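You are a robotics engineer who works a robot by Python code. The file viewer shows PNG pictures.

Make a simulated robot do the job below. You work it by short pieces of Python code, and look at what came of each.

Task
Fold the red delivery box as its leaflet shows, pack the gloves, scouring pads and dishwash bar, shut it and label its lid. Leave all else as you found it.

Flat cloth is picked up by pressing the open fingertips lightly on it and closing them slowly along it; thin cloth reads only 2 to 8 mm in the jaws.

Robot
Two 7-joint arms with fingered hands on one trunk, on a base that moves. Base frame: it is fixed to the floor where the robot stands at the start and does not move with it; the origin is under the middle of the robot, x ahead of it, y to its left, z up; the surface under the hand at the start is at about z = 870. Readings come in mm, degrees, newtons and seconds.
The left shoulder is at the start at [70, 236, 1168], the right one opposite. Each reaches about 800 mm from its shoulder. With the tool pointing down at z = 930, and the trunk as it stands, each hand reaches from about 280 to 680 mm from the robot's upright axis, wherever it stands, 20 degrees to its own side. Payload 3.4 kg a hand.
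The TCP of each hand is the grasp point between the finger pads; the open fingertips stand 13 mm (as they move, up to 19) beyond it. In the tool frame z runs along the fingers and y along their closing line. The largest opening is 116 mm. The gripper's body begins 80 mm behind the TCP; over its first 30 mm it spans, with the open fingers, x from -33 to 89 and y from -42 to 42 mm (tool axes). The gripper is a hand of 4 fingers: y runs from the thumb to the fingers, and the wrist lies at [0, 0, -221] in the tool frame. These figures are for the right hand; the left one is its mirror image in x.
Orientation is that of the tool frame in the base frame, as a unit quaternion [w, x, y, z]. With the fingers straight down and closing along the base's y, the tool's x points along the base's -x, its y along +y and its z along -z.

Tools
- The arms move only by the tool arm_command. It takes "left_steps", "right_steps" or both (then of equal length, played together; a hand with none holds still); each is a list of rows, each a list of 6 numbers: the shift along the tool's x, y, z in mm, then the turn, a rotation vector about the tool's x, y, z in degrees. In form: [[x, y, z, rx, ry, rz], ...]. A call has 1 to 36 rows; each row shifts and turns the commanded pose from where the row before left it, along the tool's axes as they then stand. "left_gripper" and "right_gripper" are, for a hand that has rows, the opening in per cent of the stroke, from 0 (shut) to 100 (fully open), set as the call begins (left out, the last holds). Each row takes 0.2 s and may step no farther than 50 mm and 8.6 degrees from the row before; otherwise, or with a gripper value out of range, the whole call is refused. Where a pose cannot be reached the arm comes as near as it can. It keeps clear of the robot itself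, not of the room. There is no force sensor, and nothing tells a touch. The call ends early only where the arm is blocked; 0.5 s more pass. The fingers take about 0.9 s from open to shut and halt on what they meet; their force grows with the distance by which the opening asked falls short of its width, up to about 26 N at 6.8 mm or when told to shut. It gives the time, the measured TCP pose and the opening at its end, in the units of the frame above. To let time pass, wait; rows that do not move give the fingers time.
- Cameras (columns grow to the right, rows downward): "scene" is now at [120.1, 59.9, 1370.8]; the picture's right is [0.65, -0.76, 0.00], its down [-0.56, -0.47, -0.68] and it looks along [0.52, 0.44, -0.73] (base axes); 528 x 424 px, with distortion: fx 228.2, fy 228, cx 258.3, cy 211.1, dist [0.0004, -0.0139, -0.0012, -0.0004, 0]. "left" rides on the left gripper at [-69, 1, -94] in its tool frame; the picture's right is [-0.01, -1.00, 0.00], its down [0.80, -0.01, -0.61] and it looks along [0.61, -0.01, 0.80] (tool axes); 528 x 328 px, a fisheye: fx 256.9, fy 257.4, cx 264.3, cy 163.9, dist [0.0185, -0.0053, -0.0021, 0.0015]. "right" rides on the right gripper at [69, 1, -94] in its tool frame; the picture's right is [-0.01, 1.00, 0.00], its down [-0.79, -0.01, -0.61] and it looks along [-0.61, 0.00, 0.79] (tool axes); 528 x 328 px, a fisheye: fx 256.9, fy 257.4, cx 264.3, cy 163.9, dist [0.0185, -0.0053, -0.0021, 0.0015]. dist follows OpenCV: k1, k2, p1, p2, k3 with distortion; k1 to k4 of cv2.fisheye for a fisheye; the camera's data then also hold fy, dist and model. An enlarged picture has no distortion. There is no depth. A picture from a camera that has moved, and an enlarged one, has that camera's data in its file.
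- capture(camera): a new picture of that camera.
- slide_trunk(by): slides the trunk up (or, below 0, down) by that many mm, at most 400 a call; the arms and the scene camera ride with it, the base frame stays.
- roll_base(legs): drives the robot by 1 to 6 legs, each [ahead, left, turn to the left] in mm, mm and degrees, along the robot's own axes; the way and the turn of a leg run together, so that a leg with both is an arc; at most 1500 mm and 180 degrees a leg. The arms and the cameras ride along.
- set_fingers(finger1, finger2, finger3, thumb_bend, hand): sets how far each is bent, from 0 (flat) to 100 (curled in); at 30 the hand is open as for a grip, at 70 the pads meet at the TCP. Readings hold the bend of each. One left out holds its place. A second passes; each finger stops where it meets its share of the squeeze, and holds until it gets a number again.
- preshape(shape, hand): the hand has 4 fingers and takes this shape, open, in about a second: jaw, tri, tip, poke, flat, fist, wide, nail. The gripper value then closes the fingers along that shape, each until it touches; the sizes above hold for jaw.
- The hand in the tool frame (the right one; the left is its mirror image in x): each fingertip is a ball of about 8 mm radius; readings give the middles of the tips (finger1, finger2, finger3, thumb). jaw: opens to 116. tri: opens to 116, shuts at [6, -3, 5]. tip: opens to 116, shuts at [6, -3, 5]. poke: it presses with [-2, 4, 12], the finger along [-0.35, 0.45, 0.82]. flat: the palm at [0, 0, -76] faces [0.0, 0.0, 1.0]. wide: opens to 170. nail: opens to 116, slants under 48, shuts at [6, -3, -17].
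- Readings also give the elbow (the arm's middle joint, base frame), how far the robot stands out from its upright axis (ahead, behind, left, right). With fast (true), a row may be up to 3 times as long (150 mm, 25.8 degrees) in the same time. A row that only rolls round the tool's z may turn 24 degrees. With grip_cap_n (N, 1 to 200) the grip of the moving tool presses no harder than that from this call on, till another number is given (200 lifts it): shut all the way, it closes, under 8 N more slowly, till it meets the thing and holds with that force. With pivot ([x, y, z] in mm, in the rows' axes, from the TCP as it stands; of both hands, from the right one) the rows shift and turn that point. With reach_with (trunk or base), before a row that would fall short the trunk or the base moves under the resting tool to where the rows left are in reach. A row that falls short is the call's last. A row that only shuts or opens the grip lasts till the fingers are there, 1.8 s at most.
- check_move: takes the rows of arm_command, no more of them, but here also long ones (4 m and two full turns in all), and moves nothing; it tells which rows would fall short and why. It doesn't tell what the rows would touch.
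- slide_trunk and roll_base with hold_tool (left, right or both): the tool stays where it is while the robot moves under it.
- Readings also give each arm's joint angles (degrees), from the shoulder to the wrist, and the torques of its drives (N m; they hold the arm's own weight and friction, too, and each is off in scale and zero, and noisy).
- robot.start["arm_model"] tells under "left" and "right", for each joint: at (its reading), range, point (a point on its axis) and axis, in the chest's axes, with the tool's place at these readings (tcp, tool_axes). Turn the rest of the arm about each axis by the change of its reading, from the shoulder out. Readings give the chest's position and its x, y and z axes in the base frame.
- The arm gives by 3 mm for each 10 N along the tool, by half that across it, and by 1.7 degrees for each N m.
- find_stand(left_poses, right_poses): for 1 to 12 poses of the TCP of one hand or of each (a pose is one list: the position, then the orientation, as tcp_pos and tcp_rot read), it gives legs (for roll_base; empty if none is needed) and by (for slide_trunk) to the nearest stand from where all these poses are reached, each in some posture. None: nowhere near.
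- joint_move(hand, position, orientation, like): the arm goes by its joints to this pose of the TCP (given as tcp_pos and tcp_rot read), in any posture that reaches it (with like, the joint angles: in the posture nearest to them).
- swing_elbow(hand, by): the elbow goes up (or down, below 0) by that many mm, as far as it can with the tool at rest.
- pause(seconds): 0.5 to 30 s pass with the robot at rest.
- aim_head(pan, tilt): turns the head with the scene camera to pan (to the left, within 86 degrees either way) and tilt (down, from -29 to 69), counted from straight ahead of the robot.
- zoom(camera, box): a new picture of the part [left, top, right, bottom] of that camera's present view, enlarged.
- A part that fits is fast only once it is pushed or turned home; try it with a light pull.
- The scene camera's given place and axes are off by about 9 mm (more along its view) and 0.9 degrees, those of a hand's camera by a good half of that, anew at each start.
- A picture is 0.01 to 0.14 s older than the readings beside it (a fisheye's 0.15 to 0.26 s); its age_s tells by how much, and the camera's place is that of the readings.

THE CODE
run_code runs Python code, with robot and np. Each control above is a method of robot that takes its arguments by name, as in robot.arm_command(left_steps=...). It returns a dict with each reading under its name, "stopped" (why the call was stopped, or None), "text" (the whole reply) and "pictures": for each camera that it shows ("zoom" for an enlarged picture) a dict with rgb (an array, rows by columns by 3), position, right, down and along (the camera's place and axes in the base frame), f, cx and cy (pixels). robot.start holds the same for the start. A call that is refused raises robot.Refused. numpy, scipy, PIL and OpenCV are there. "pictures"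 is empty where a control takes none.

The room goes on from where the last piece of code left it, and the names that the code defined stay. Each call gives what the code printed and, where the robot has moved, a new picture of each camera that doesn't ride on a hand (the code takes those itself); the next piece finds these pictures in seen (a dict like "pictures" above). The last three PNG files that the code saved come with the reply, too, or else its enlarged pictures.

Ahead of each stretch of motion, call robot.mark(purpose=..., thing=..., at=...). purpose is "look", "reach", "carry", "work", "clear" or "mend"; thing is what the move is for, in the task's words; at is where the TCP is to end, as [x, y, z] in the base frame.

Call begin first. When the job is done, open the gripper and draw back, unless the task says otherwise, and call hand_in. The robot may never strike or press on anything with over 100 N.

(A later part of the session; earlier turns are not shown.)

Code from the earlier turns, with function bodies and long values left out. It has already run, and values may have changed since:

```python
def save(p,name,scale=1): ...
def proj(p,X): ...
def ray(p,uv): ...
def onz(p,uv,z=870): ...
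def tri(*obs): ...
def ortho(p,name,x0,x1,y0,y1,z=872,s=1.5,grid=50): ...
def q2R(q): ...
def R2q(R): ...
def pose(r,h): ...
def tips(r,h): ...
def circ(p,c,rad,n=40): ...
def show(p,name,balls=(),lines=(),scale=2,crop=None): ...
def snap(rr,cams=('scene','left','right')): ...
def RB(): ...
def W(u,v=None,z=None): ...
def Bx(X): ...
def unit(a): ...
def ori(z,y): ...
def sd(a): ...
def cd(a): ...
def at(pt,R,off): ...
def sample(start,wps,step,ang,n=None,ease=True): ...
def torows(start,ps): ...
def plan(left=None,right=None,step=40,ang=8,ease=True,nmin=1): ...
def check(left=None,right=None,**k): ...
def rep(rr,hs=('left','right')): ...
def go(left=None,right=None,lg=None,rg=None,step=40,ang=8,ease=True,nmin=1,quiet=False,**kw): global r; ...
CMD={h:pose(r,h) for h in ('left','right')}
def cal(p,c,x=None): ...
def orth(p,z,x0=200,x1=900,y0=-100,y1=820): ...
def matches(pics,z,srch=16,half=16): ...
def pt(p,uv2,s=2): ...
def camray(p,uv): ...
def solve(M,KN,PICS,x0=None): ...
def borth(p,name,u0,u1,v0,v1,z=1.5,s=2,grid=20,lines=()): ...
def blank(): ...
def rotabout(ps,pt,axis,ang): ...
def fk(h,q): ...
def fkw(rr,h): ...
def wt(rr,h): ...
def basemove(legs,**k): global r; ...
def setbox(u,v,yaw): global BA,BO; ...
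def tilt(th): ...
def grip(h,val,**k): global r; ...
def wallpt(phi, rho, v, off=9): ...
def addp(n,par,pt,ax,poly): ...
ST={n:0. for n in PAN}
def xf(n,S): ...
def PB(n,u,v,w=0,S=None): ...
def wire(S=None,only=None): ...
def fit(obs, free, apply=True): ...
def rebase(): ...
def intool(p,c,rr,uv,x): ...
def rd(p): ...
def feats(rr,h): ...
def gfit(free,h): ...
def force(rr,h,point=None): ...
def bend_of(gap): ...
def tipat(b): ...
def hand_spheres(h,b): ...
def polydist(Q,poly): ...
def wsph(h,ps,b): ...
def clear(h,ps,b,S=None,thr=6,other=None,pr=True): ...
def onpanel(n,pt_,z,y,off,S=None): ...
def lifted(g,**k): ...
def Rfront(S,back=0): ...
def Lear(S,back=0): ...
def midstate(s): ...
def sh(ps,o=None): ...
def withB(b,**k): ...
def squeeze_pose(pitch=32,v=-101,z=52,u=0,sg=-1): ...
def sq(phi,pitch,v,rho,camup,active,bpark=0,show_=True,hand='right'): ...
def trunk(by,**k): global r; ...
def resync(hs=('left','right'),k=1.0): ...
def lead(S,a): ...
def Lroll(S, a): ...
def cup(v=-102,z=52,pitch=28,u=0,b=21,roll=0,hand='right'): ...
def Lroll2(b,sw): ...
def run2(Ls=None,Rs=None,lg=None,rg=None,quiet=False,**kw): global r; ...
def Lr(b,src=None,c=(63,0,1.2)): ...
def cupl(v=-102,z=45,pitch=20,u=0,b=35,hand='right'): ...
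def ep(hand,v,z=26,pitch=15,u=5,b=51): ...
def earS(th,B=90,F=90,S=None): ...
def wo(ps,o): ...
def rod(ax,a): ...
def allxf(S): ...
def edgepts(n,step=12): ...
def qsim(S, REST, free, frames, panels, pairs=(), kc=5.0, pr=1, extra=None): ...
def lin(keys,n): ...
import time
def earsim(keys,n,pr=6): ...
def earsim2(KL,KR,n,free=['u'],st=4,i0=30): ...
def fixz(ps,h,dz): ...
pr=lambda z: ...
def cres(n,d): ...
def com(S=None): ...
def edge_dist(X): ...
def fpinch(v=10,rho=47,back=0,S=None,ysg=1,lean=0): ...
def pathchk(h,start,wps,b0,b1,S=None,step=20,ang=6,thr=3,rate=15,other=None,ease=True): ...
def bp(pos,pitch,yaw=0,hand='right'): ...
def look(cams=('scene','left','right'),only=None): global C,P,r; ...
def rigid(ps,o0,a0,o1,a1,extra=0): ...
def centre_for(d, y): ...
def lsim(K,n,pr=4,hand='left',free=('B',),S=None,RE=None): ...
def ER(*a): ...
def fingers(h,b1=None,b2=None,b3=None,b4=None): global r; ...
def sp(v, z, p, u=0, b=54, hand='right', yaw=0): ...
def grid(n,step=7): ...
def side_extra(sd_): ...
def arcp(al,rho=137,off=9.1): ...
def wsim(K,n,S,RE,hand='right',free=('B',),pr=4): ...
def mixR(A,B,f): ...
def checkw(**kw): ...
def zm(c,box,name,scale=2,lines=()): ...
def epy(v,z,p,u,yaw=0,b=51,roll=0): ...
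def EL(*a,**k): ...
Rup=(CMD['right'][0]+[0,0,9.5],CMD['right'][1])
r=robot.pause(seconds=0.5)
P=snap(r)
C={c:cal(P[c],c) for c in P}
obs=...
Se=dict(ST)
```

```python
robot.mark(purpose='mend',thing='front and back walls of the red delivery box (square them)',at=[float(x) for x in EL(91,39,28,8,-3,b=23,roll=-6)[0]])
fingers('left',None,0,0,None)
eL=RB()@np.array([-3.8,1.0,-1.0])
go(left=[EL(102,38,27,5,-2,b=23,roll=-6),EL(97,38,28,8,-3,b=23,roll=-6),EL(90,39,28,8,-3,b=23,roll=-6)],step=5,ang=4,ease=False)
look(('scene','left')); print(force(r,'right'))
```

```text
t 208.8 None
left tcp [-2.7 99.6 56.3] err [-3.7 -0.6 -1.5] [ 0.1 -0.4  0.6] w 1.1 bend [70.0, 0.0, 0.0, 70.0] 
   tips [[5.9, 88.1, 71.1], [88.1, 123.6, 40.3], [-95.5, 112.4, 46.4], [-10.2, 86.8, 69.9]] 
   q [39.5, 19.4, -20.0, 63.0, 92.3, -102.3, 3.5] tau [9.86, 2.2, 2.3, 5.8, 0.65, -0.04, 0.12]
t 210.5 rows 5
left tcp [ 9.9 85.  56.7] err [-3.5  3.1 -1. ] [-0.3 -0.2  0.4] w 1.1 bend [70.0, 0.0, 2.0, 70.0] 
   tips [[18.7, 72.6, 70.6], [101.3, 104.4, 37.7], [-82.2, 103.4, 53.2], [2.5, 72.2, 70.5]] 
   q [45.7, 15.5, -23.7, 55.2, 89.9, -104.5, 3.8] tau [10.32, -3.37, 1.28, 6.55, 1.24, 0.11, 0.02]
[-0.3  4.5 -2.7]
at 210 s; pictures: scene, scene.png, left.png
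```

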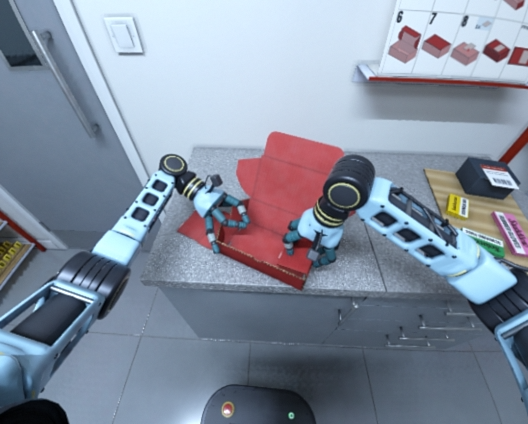

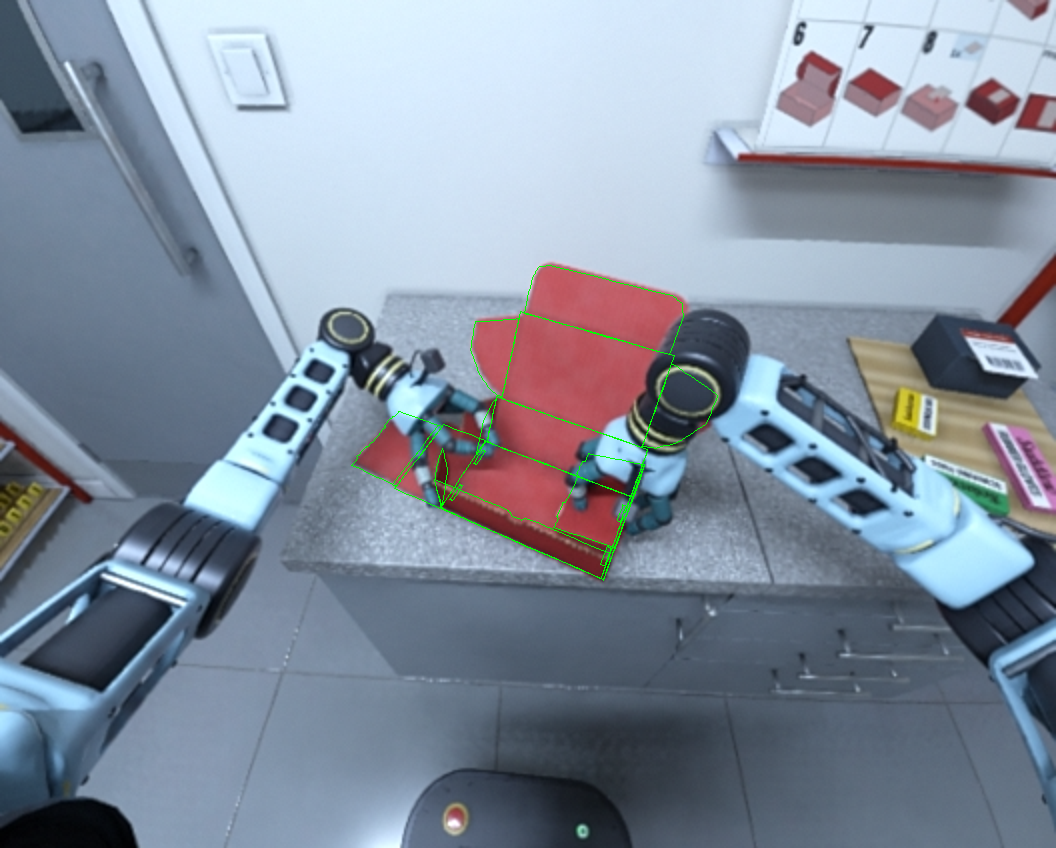

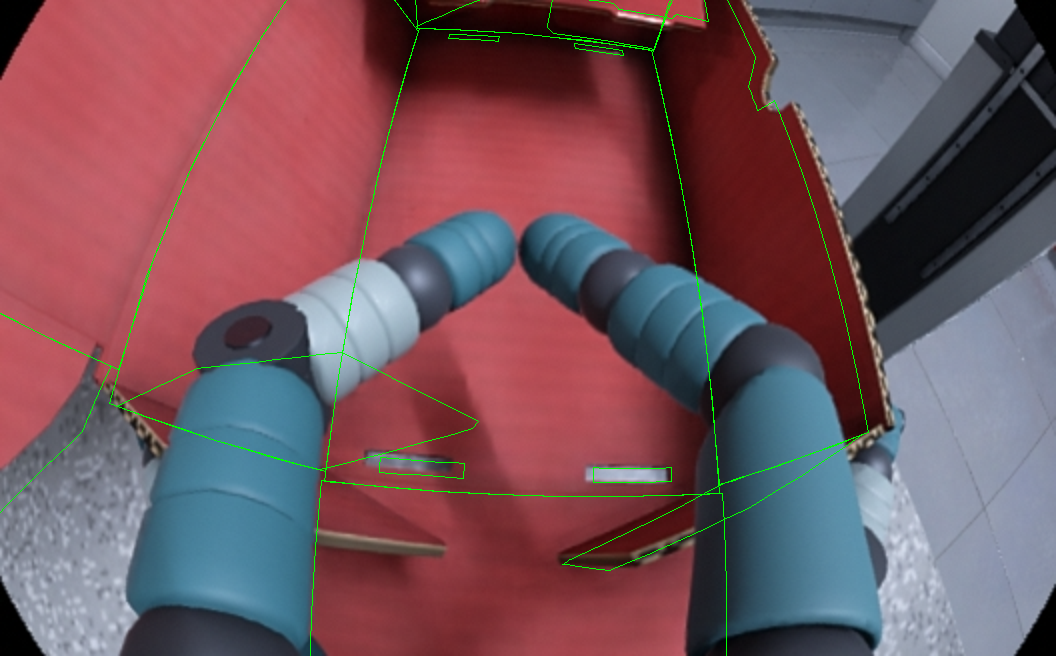

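```python
eR=RB()@np.array([0,-0.7,-1.6])
go(right=[wo(sp(124,63,60,-3),-eR)],step=6,ang=5,ease=False)
print(force(r,'right'))
fingers('left',None,10,10,None)
time.sleep(1.0)
look(); print(force(r,'right'))
```

```text
t 212.1 rows 5
right tcp [ -2.5 -99.7  81.9] err [ 0.5 -0.8 -2.5] [-1.4  0.1  0.1] w 46.9 bend [54.0, 54.0, 55.0, 53.0] 
   tips [[-20.9, -69.5, 92.5], [16.7, -69.5, 94.1], [16.6, -123.2, 63.5], [-20.1, -124.4, 63.8]] 
   q [40.2, 46.0, -44.9, 122.9, 69.2, -82.0, -9.7] tau [8.93, 2.23, 7.02, 2.98, 0.29, 1.0, 0.09]
[-0.9  2.7  0.8]
t 213.6 None
left tcp [10.2 83.3 58.4] err [-3.2  1.4  0.7] [-0.1 -0.7  0.8] w 1.1 bend [70.0, 15.0, 4.0, 70.0] 
   tips [[19.0, 70.9, 72.4], [87.4, 94.8, 35.5], [-80.4, 99.7, 52.7], [2.7, 70.4, 72.1]] 
   q [45.4, 15.7, -23.5, 55.9, 89.9, -104.2, 4.0] tau [8.86, -1.73, 0.67, 6.14, 0.85, -0.25, 0.17]
[ 0.1  5.4 -0. ]
at 214 s; pictures: scene, scene.png, left.png, right.png
```

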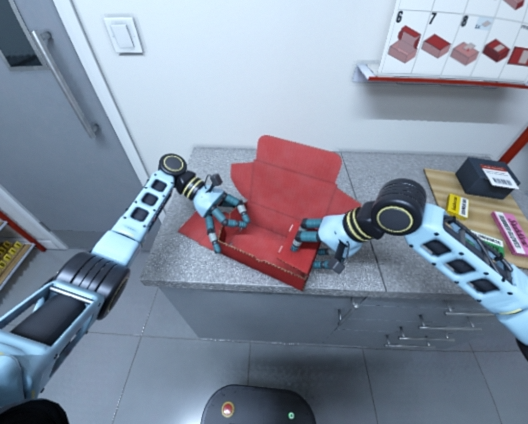

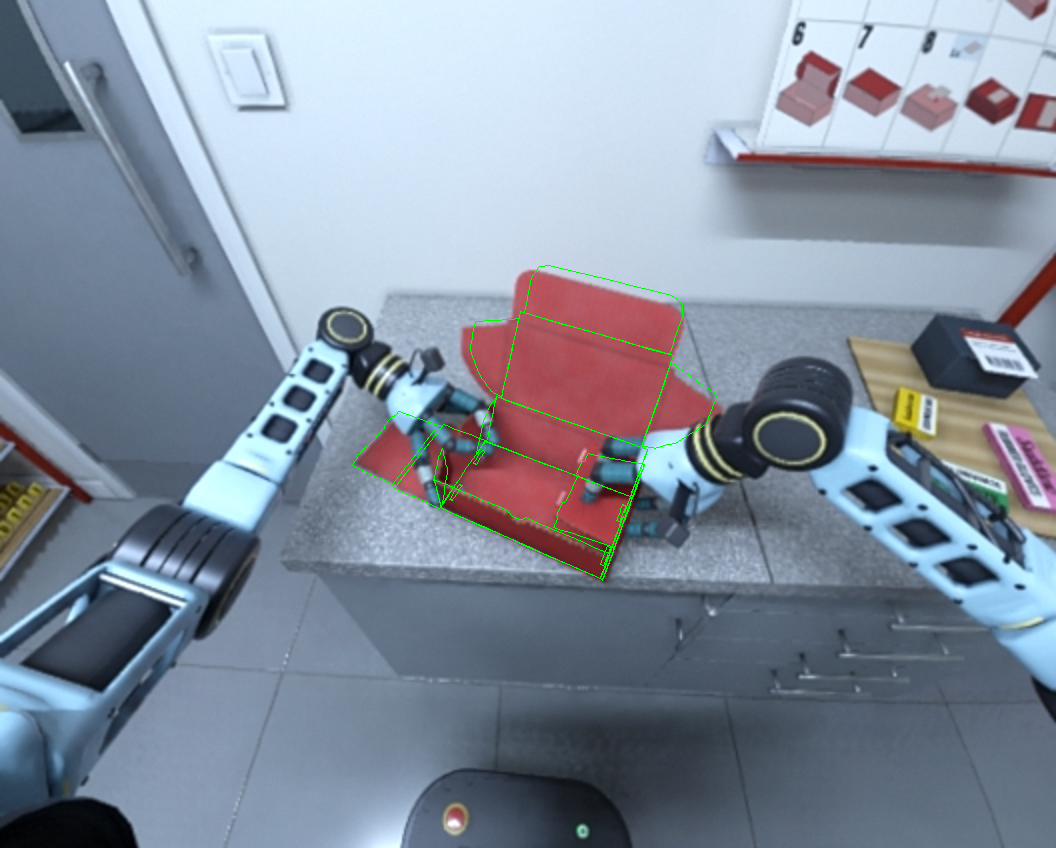

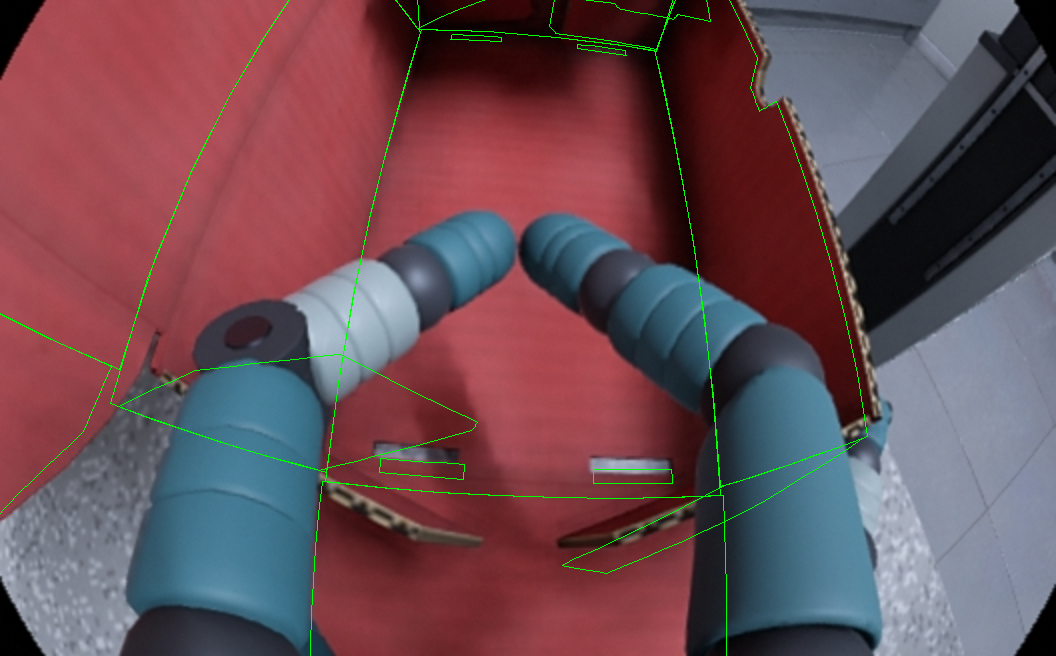

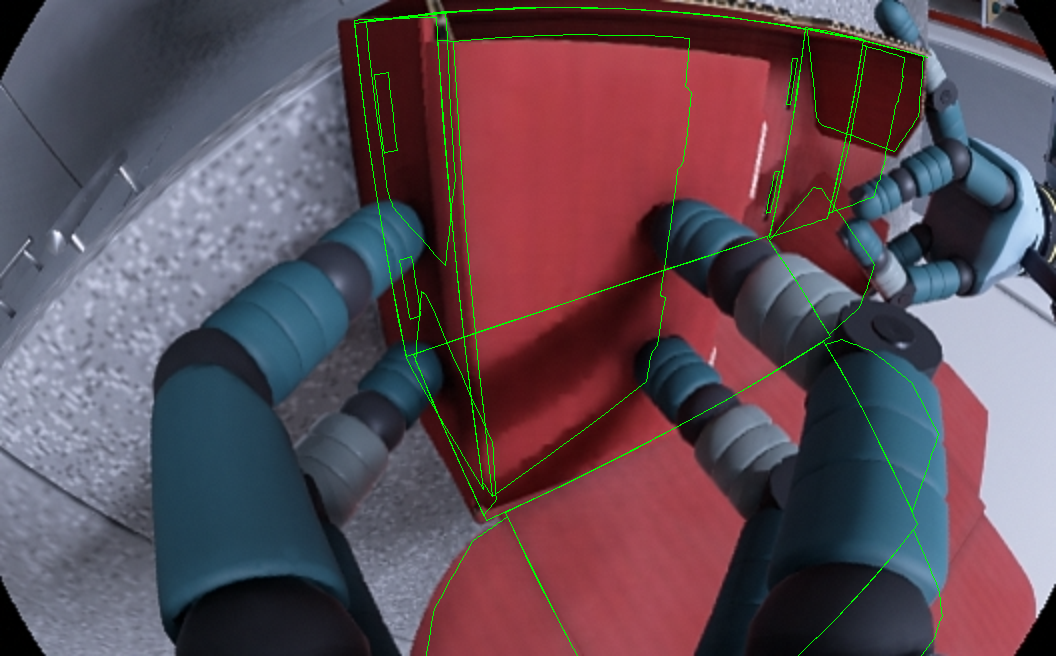

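```python
r=robot.pause(seconds=0.5); P=snap(r); C={c:cal(P[c],c) for c in P}
z1=zm('scene',[255,205,345,295],'z1.png'); z2=zm('right',[160,0,400,130],'z2.png'); show(C['left'],'left.png'); rep(r); print(force(r,'right'))
```

```text
left tcp [10.1 83.3 58.4] err [-3.3  1.3  0.7] [-0.1 -0.7  0.8] w 1.1 bend [70.0, 15.0, 4.0, 70.0] 
   tips [[18.9, 70.9, 72.4], [87.3, 94.8, 35.5], [-80.5, 99.7, 52.7], [2.6, 70.4, 72.1]] 
   q [45.4, 15.8, -23.5, 55.9, 89.9, -104.1, 4.0] tau [8.83, -2.23, 0.77, 6.2, 0.88, -0.23, 0.16]
right tcp [  -2.8 -100.2   82.2] err [ 0.2 -1.3 -2.2] [-1.3 -0.1 -0. ] w 47.2 bend [54.0, 54.0, 54.0, 54.0] 
   tips [[-21.2, -70.0, 92.7], [16.7, -71.2, 93.0], [15.8, -126.4, 63.3], [-20.5, -125.5, 62.8]] 
   q [40.2, 46.2, -44.9, 123.1, 69.1, -81.9, -9.7] tau [9.92, 1.61, 6.96, 2.66, 0.14, 1.5, 0.12]
[0.2 5.4 0.3]
at 214 s; pictures: scene, z1.png, z2.png, left.png
```

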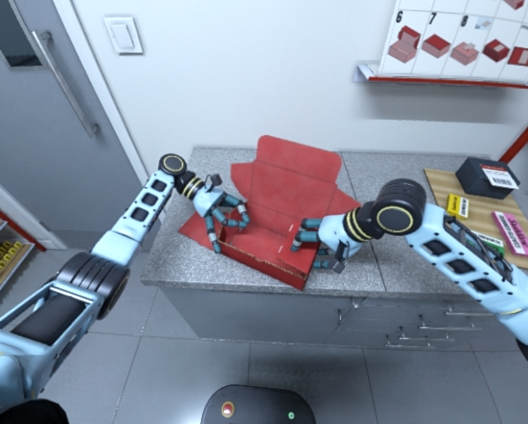

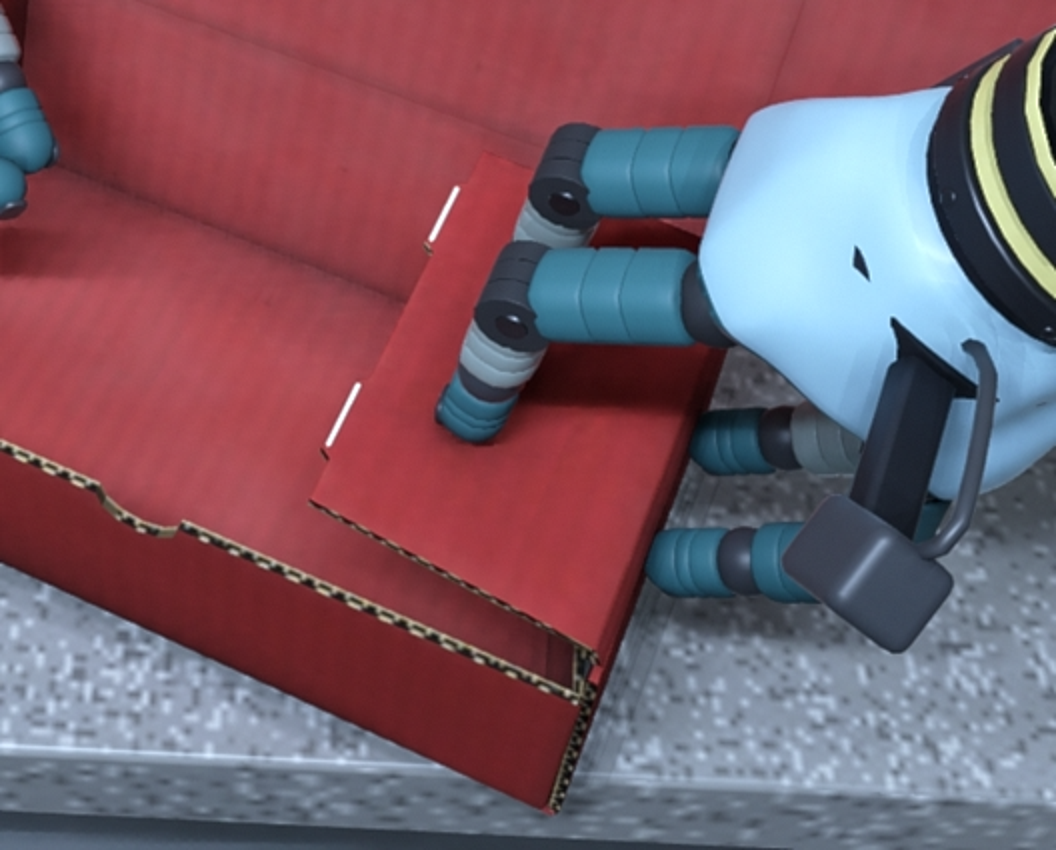

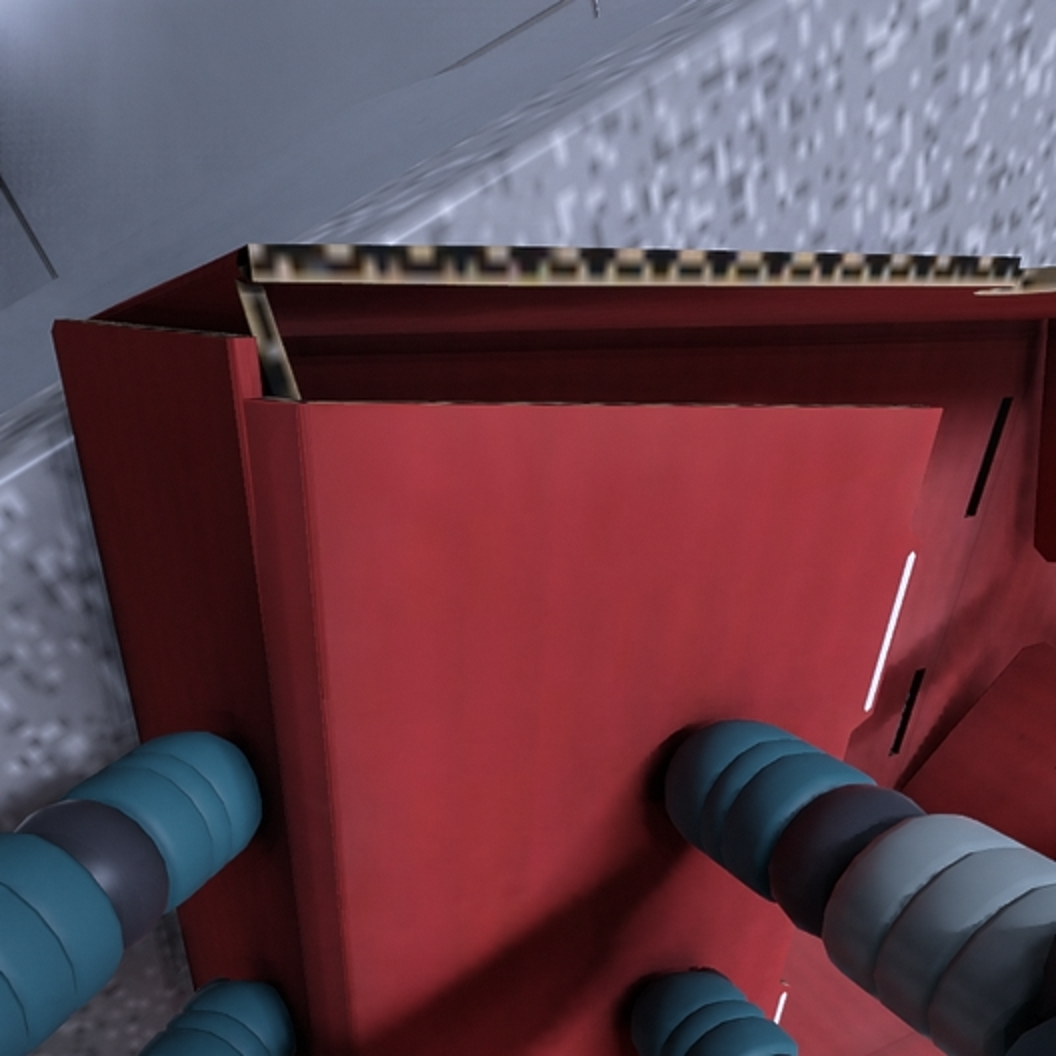

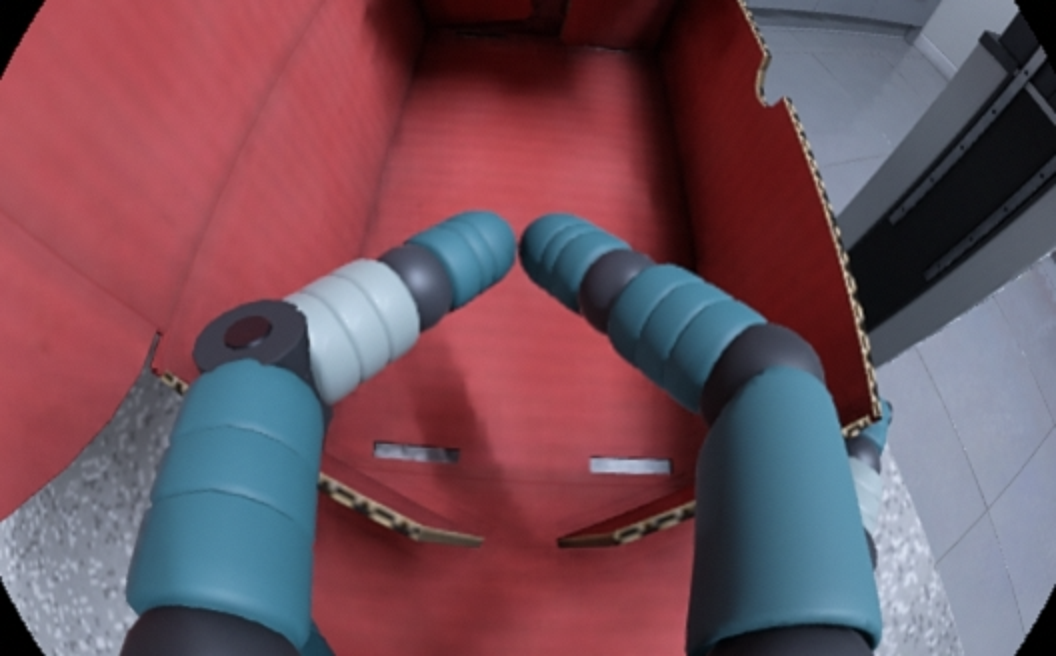

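```python
ST.update(v=-3,F=85,B=72,eBL=68,eFL=67,oR=92,sR=25,iR=55,eFR=103)
obs=[(C['left'],(416,452),2,'base',33,106.2),(C['left'],(630,465),2,'base',-33,106.2),(C['left'],(152,371),2,'B',135,110),(C['left'],(878,417),2,'F',-135,110),(C['left'],(787,100),2,'F',-135,11),(C['left'],(415,536),2,'eBL',118,169),(C['left'],(617,540),2,'eFL',-118,169),
(z1,(553,812),2,'base',-63,-112),(z1,(582,702),2,'F',-135,-110),(z1,(182,525),2,'F',-135,-11),(z1,(310,501),2,'iR',-58,-263),(z1,(486,152),2,'iR',58,-263),(z1,(596,656),2,'sR',-60,-192),(z1,(596,684),2,'oR',-64,-185.5),
(z2,(246,262),2,'F',-135,-110),(z2,(243,337),2,'oR',-64,-185.5),(z2,(301,402),2,'sR',-60,-192),(z2,(942,408),2,'iR',-58,-263),(z2,(54,321),2,'base',-64,-113),(z2,(990,457),2,'base',-33,106.2),(z2,(907,712),2,'base',33,106.2),
(C['scene'],(522,273),2,'tuck',316,93),(C['scene'],(680,306),2,'tuck',316,-93)]
fit(obs,['u','v','yaw','F','B','eBL','eFL','oR','sR','iR']); rebase(); rep(r)
clear('left',pose(r,'left'),r['left_bend'],thr=4)
Lm=pose(r,'left'); Sq=dict(ST); Sq.update(F=89,B=88)
for du,dv,b2,b3 in ((-7,5,19,13),(-7,9,22,16),(-10,9,19,19),(-10,6,16,16)):
    q=(Lm[0]+RB()@np.array([du,dv,0.]),Lm[1]); print(du,dv,b2,b3,[Bx(c).round() for n_,c in zip(*wsph('left',q,[70,b2,b3,70])[:2]) if n_ in('tip2','tip3')],end=' '); clear('left',q,[70,b2,b3,70],Sq,thr=5)
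```

```text
{'u': 0.4, 'v': -4.3, 'yaw': -0.4, 'F': 84.6, 'B': 74.0, 'eBL': 68.3, 'eFL': 68.7, 'oR': 90.9, 'sR': 16.4, 'iR': 64.8} res [ 0.8  0.6  2.   0.5  1.5  2.   0.2  2.8  1.4  1.   1.   1.9  1.8  1.3
  1.1  1.2  1.6  2.2  0.5  3.5  3.7  1.  10.9]
box [351.6 447.1] -15.6 counter edge u at v=-230,0,230: [-5.0, -102.8, -200.5]
left tcp [ 9.  87.7 58.4] err [-3.4  1.3  0.7] [-0.1 -0.7  0.8] w 1.1 bend [70.0, 15.0, 4.0, 70.0] 
   tips [[17.9, 75.3, 72.4], [86.1, 99.8, 35.5], [-81.6, 103.5, 52.7], [1.6, 74.8, 72.1]] 
   q [45.4, 15.8, -23.5, 55.9, 89.9, -104.1, 4.0] tau [8.83, -2.23, 0.77, 6.2, 0.88, -0.23, 0.16]
right tcp [ -2.6 -95.9  82.2] err [ 0.2 -1.3 -2.2] [-1.3 -0.2 -0. ] w 47.2 bend [54.0, 54.0, 54.0, 54.0] 
   tips [[-21.2, -65.8, 92.7], [16.7, -66.7, 93.0], [16.2, -122.0, 63.3], [-20.1, -121.3, 62.8]] 
   q [40.2, 46.2, -44.9, 123.1, 69.1, -81.9, -9.7] tau [9.92, 1.61, 6.96, 2.66, 0.14, 1.5, 0.12]
left {'fin3/F': -4.3, 'fin2/B': -3.7, 'fin3/eFL': -4.3, 'fin2/eBL': -3.7}
-7 5 19 13 [array([ 77., 102.,  35.]), array([-82., 102.,  49.])] left {'fin3/F': 0.9, 'tip2/B': 3.9, 'fin2/B': -1.8, 'fin3/eFL': 0.9, 'fin2/eBL': -1.8}
-7 9 22 16 [array([ 74., 105.,  35.]), array([-79., 105.,  48.])] left {'fin3/F': 0.6, 'tip2/B': 0.9, 'fin2/B': -2.4, 'fin3/eFL': 0.6, 'tip2/eBL': 2.0, 'fin2/eBL': -2.4}
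-10 9 19 19 [array([ 74., 106.,  35.]), array([-79., 104.,  48.])] left {'fin3/F': 0.6, 'tip2/B': 0.9, 'fin2/B': -2.5, 'fin3/eFL': 0.6, 'tip2/eBL': 1.5, 'fin2/eBL': -2.5}
-10 6 16 16 [array([ 77., 105.,  36.]), array([-82., 102.,  48.])] left {'fin3/F': 1.7, 'tip2/B': 3.9, 'fin2/B': -1.1, 'fin3/eFL': 1.7, 'fin2/eBL': -1.1}
at 214 s; pictures: none, as the robot has not moved
```

```python
robot.mark(purpose='work',thing='right inner wall of the red delivery box',at=[float(x) for x in sp(123,48,90)[0]])
Lt=(CMD['left'][0]+RB()@np.array([-3,1,0.]),CMD['left'][1])
go(right=[wo(sp(124,61,70,-3),-eR),wo(sp(124,58,80,-3),-eR)],left=[Lt],step=6,ang=5,ease=False)
print(force(r,'right'))
P=snap(r); C={c:cal(P[c],c) for c in P}
z1=zm('scene',[255,205,345,295],'z1.png'); z2=zm('right',[160,0,400,130],'z2.png'); show(C['left'],'left.png')
```

```text
t 215.7 rows 5
left tcp [ 5.2 88.8 56.6] err [-4.2  1.4 -1.1] [-0.1 -0.2  0.5] w 1.1 bend [70.0, 8.0, 10.0, 70.0] 
   tips [[14.1, 76.4, 70.5], [90.0, 103.9, 35.3], [-79.4, 101.3, 48.9], [-2.2, 75.9, 70.3]] 
   q [44.9, 16.0, -23.5, 56.6, 90.1, -104.7, 4.4] tau [10.01, -0.16, 1.88, 5.41, 0.62, 0.33, 0.03]
right tcp [ -3.6 -93.9  68.5] err [-0.6 -0.3 -1.4] [-1.1 -0.1  0.2] w 46.9 bend [54.0, 54.0, 55.0, 54.0] 
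   tips [[-23.0, -62.5, 67.3], [15.8, -62.9, 68.8], [15.4, -123.0, 59.0], [-22.3, -124.6, 58.3]] 
   q [52.4, 33.8, -55.8, 113.2, 64.9, -101.5, -3.4] tau [10.35, 0.65, 6.2, 1.76, -0.02, 0.42, 0.15]
[-0.1  1.5 -2.3]
at 216 s; pictures: scene, z1.png, z2.png, left.png
```

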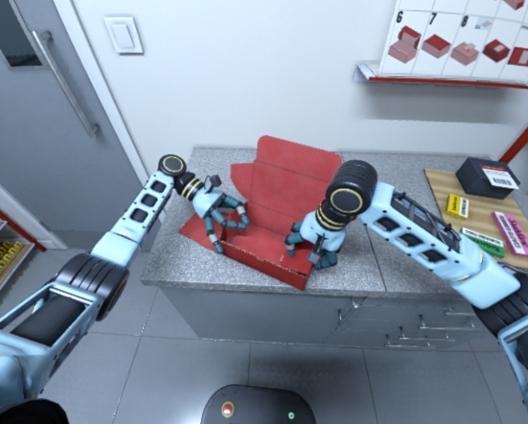

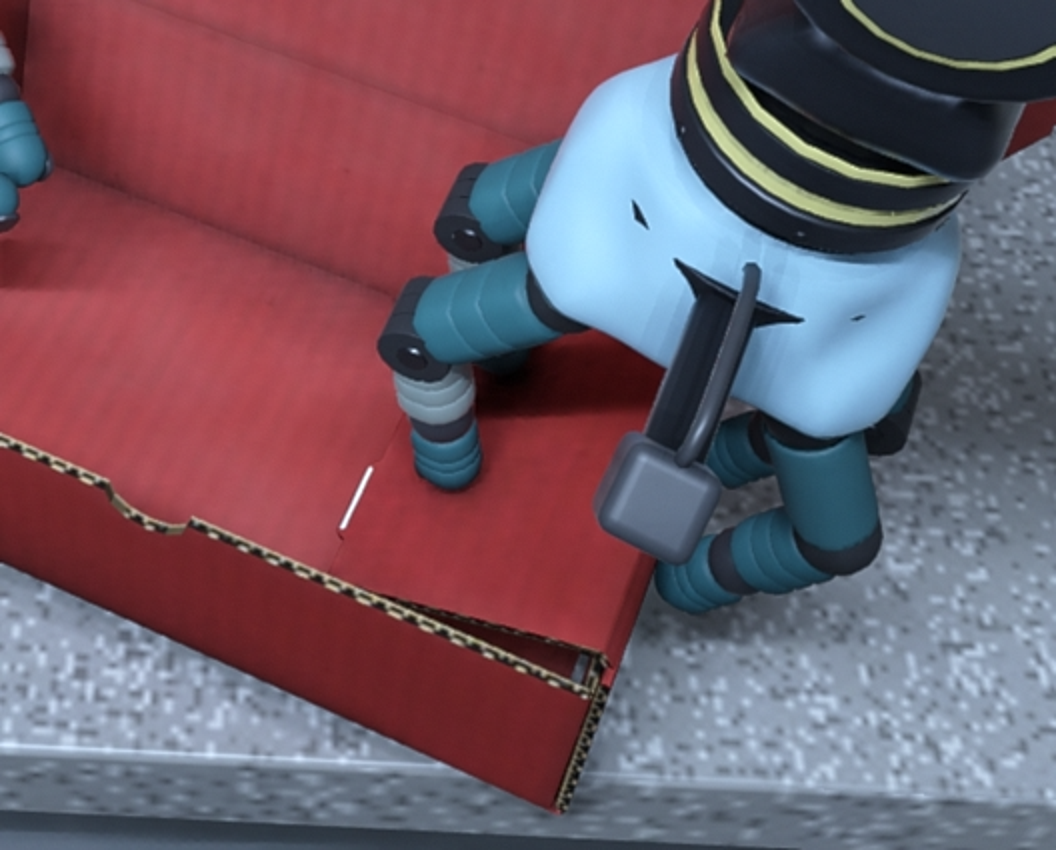

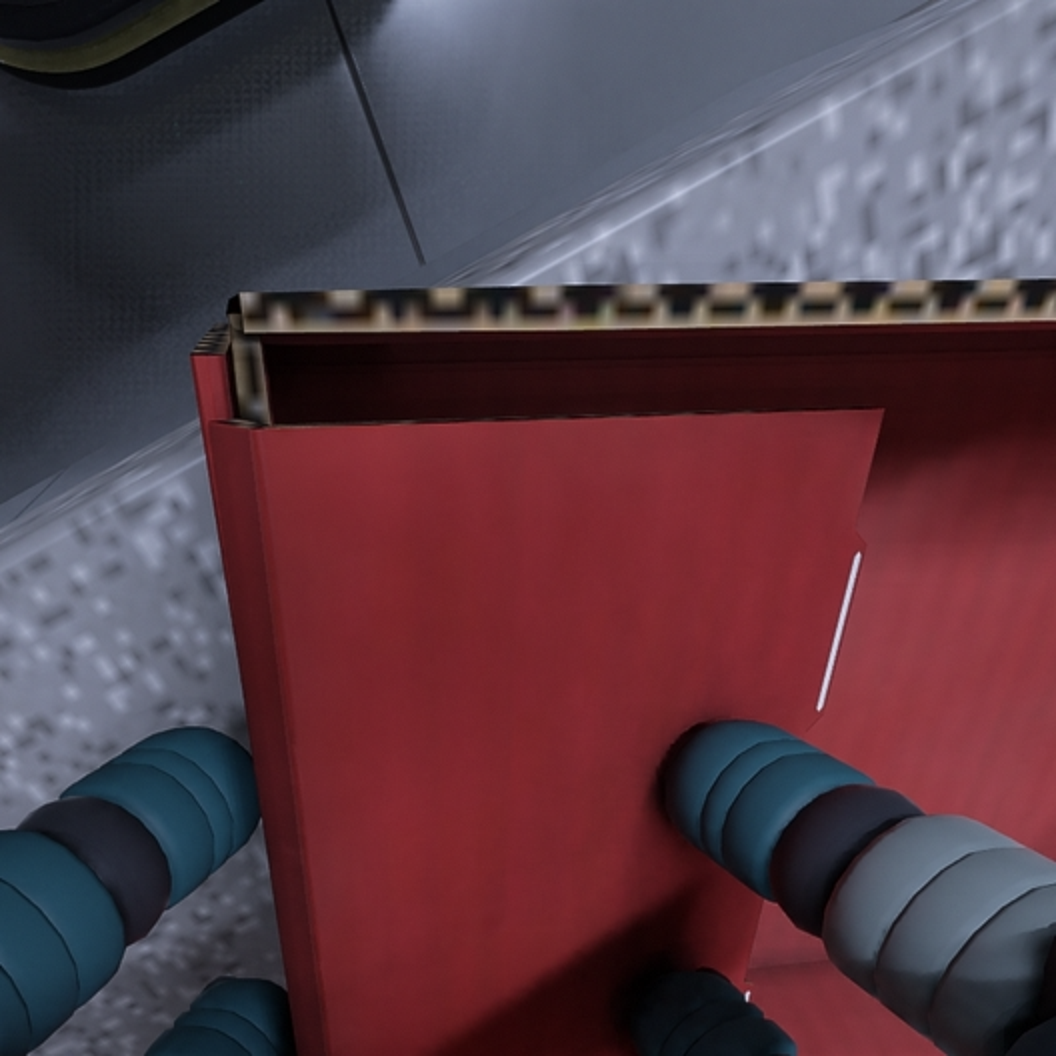

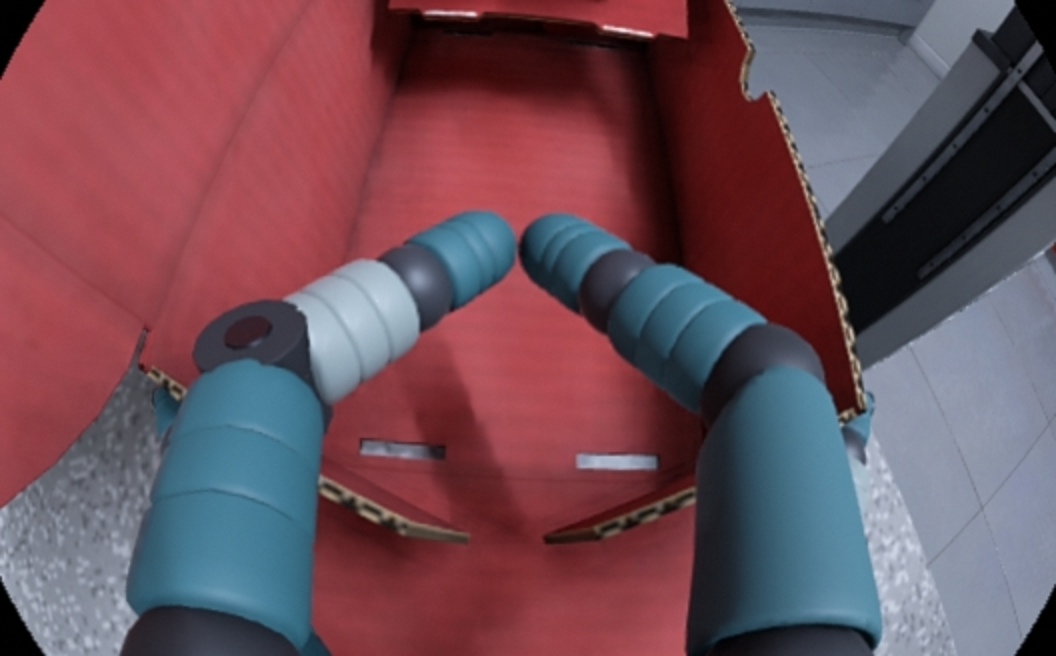

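```python
fingers('left',None,19,11,None)
Lt=(CMD['left'][0]+RB()@np.array([0,3.5,0.]),CMD['left'][1])
go(right=[wo(sp(123.5,50,87,-3),-eR),wo(sp(123.5,42,90,-3),-eR)],left=[Lt],step=4,ang=4,ease=False)
print(force(r,'right'))
P=snap(r); C={c:cal(P[c],c) for c in P}
z1=zm('scene',[235,165,365,295],'z1.png'); z2=zm('right',[160,0,400,130],'z2.png'); show(C['left'],'left.png')
```

```text
t 217.6 None
left tcp [ 4.2 90.  57.2] err [-5.1  2.6 -0.5] [-0.1 -0.3  0.4] w 1.1 bend [70.0, 12.0, 14.0, 70.0] 
   tips [[13.1, 77.6, 71.1], [85.4, 102.7, 35.3], [-78.1, 101.3, 48.7], [-3.2, 77.1, 70.9]] 
   q [44.9, 16.1, -23.5, 56.6, 90.1, -104.8, 4.2] tau [9.86, -2.4, 1.29, 6.21, 0.94, 0.54, 0.08]
t 219.4 rows 6
left tcp [ 5.  92.4 58.4] err [-4.4  1.5  0.7] [ 0.  -0.1  0.5] w 1.1 bend [70.0, 20.0, 14.0, 70.0] 
   tips [[14.0, 80.0, 72.3], [78.3, 102.6, 34.8], [-77.3, 103.4, 50.2], [-2.3, 79.5, 72.1]] 
   q [45.5, 16.0, -23.6, 55.5, 90.0, -105.0, 3.8] tau [9.79, -0.05, 1.86, 5.72, 0.53, 0.21, 0.01]
right tcp [ -3.3 -92.4  47. ] err [-0.3 -0.6 -1.6] [-0.9 -0.   0.2] w 47.0 bend [55.0, 55.0, 54.0, 54.0] 
   tips [[-22.3, -63.2, 42.5], [15.3, -62.9, 42.8], [15.6, -124.7, 43.2], [-21.5, -125.6, 42.8]] 
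   q [61.1, 29.6, -68.3, 105.3, 67.0, -103.1, -0.4] tau [10.35, 0.92, 6.95, 1.8, -0.08, 0.53, 0.15]
[ 0.1  2.  -3. ]
at 219 s; pictures: scene, z1.png, z2.png, left.png
```

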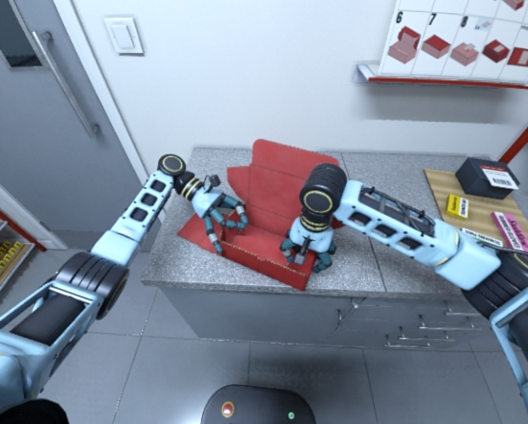

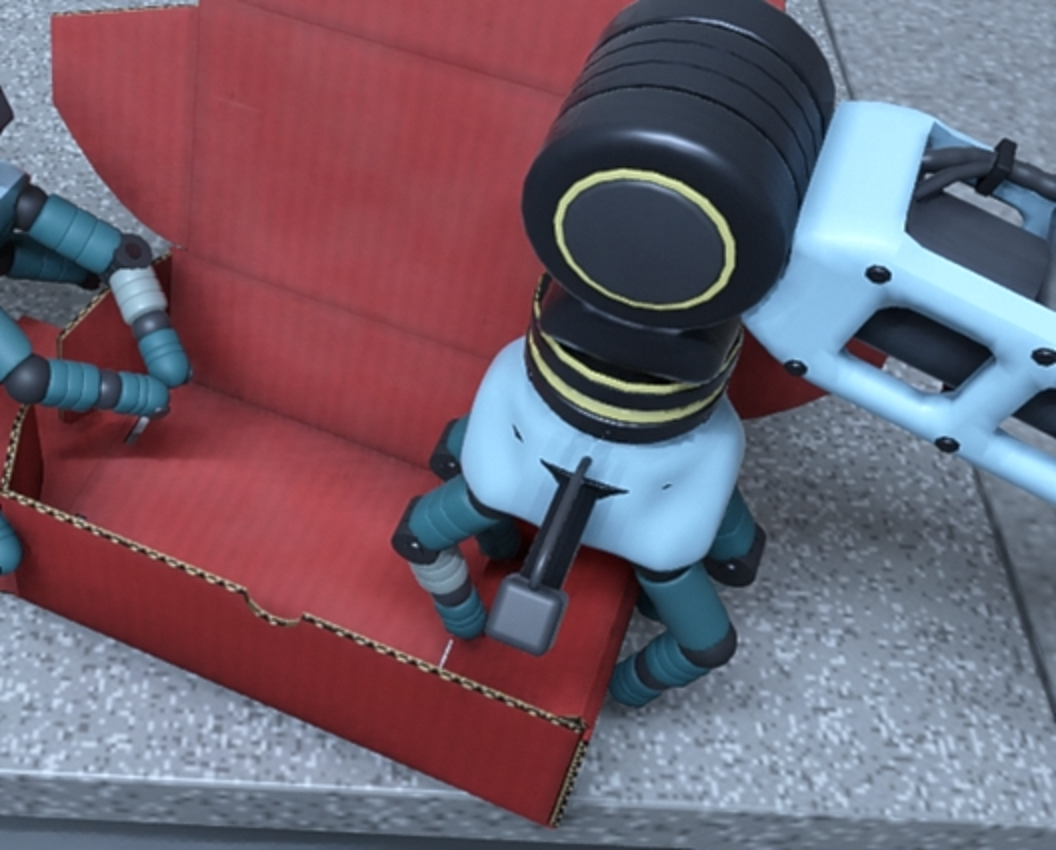

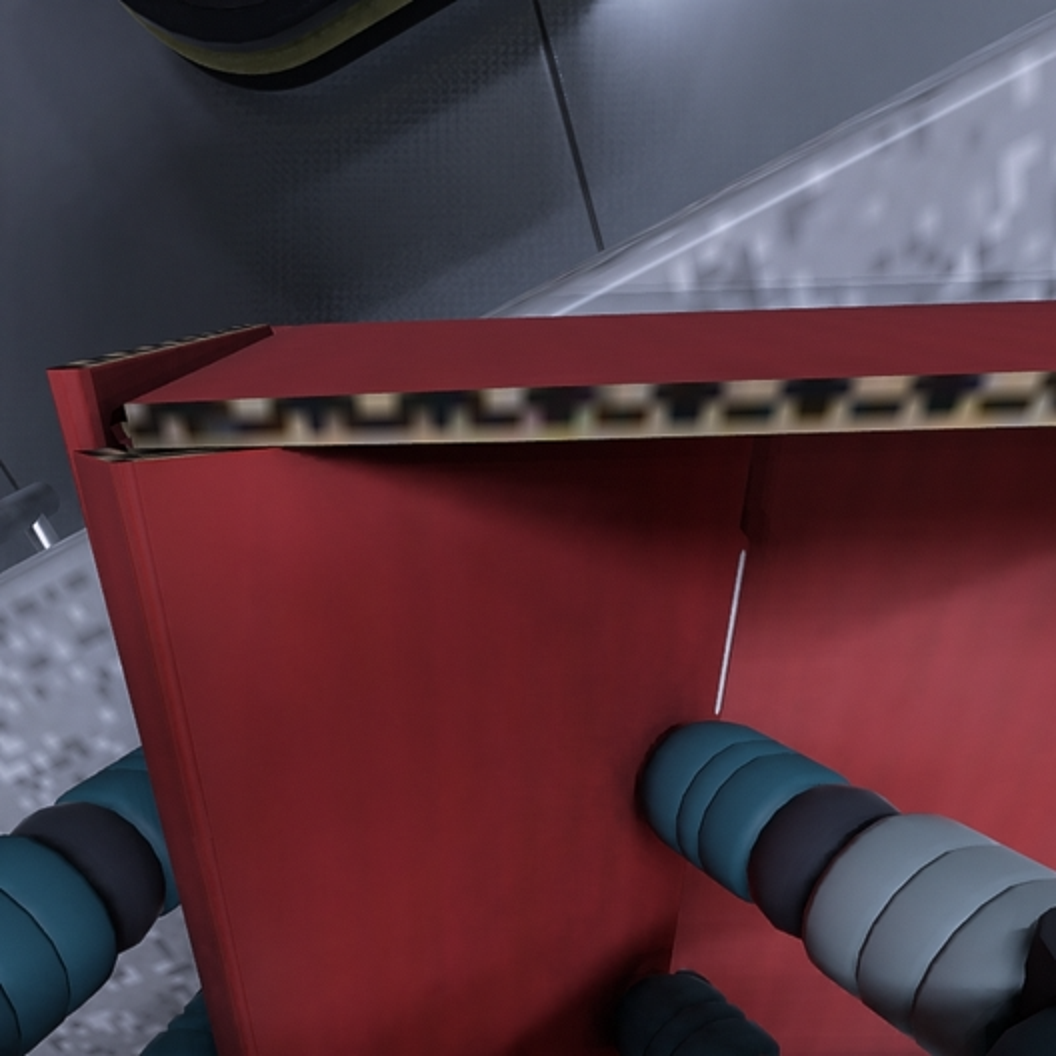

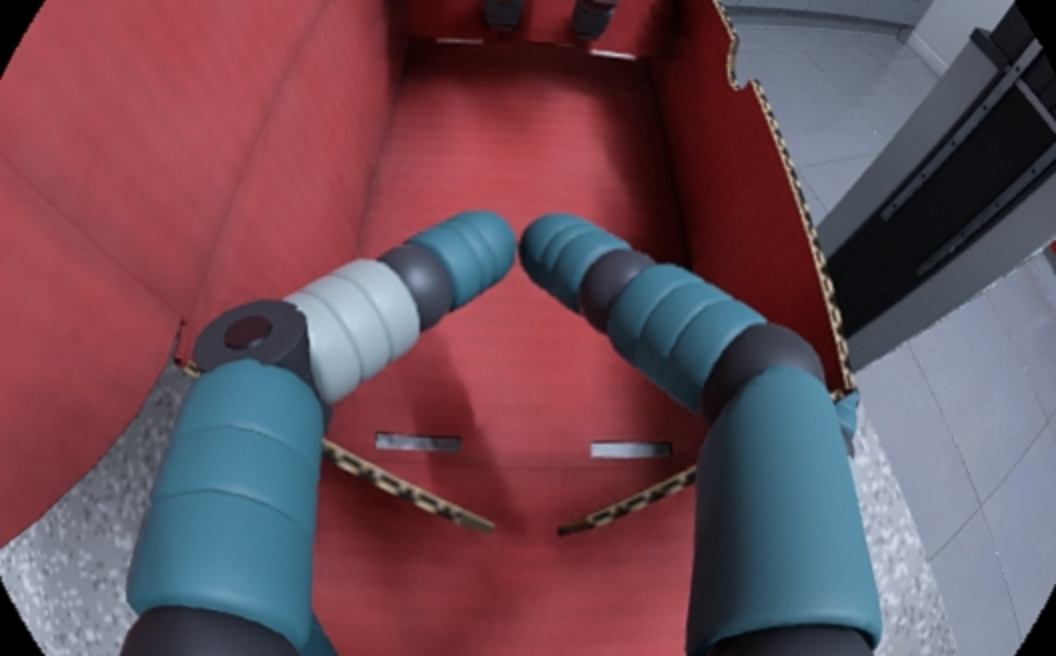

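```python
ST.update(F=91,B=80,oR=89,sR=55,iR=82,eFR=90)
obs=[(C['left'],(418,442),2,'base',33,106.2),(C['left'],(631,450),2,'base',-33,106.2),(C['left'],(177,358),2,'B',135,110),(C['left'],(851,388),2,'F',-135,110),(C['left'],(755,83),2,'F',-135,11),
(z1,(551,825),2,'base',-63,-112),(z1,(584,722),2,'F',-135,-110),(z1,(304,617),2,'F',-135,-11),(z1,(4,492),2,'F',-135,110),(z1,(170,255),2,'B',135,110),(z1,(196,6),2,'fL',250,102),(z1,(51,15),2,'fL',229,164),(z1,(590,737),2,'oR',-64,-185.5),(z1,(447,654),2,'iR',-33,-266),
(z2,(127,425),2,'F',-135,-110),(z2,(70,368),2,'oR',-64,-185.5),(z2,(122,460),2,'sR',-60,-192),(z2,(731,631),2,'iR',-33,-266),(z2,(268,327),2,'base',-64,-113),(C['left'],(607,55),2,'iR',-33,-266),(C['left'],(460,42),2,'iR',33,-266)]
fit(obs,['u','v','yaw','F','B','oR','sR','iR']); rebase(); rep(r)
clear('left',pose(r,'left'),r['left_bend'],thr=4); clear('right',pose(r,'right'),r['right_bend'],thr=20)
show(z1,'z1.png',lines=wire(only=['base','F','B','oR','sR','iR','lid','fL'])); show(z2,'z2.png',lines=wire(only=['base','F','oR','sR','iR']))
```

```text
{'u': -2.2, 'v': -1.4, 'yaw': 1.3, 'F': 91.1, 'B': 80.3, 'oR': 89.6, 'sR': 48.6, 'iR': 86.0} res [1.3 1.8 1.4 0.9 2.6 1.9 2.5 1.2 1.6 3.6 1.9 1.1 0.9 3.8 0.3 1.4 0.3 1.2
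 1.2 1.2 1. ]
box [349.1 446.4] -14.4 counter edge u at v=-230,0,230: [-7.2, -99.1, -190.9]
left tcp [ 9.2 93.6 58.4] err [-4.3  1.6  0.7] [ 0.  -0.1  0.5] w 1.1 bend [70.0, 20.0, 14.0, 70.0] 
   tips [[17.9, 81.0, 72.3], [82.8, 102.2, 34.8], [-72.8, 106.5, 50.2], [1.7, 80.9, 72.1]] 
   q [45.5, 16.0, -23.6, 55.5, 90.0, -105.0, 3.8] tau [9.79, -0.05, 1.86, 5.72, 0.53, 0.21, 0.01]
right tcp [ -3.1 -90.9  47. ] err [-0.3 -0.6 -1.6] [-0.9  0.   0.2] w 47.0 bend [55.0, 55.0, 54.0, 54.0] 
   tips [[-21.5, -61.3, 42.5], [16.2, -61.9, 42.8], [15.1, -123.6, 43.2], [-22.0, -123.7, 42.8]] 
   q [61.1, 29.6, -68.3, 105.3, 67.0, -103.1, -0.4] tau [10.35, 0.92, 6.95, 1.8, -0.08, 0.53, 0.15]
left {'tip3/F': 2.4, 'fin3/F': -2.6, 'fin2/B': -1.2, 'tip3/eFL': 3.5, 'fin3/eFL': -2.6, 'fin2/eBL': -1.2}
right {'tip3/eFR': 13.1, 'fin3/eFR': 13.6, 'tip4/eFR': 2.5, 'fin4/eFR': 4.2, 'tip3/eBR': 3.2, 'fin3/eBR': 4.9, 'tip3/oR': -0.1, 'fin3/oR': 1.6, 'tip4/oR': -0.8, 'fin4/oR': 0.9, 'fin3/sR': 7.9, 'fin4/sR': 7.2, 'tip1/iR': -2.1, 'fin1/iR': 4.2, 'tip2/iR': -2.5, 'fin2/iR': 3.7, 'fin3/iR': 13.7, 'fin4/iR': 13.0}
at 219 s; pictures: z1.png, z2.png
```

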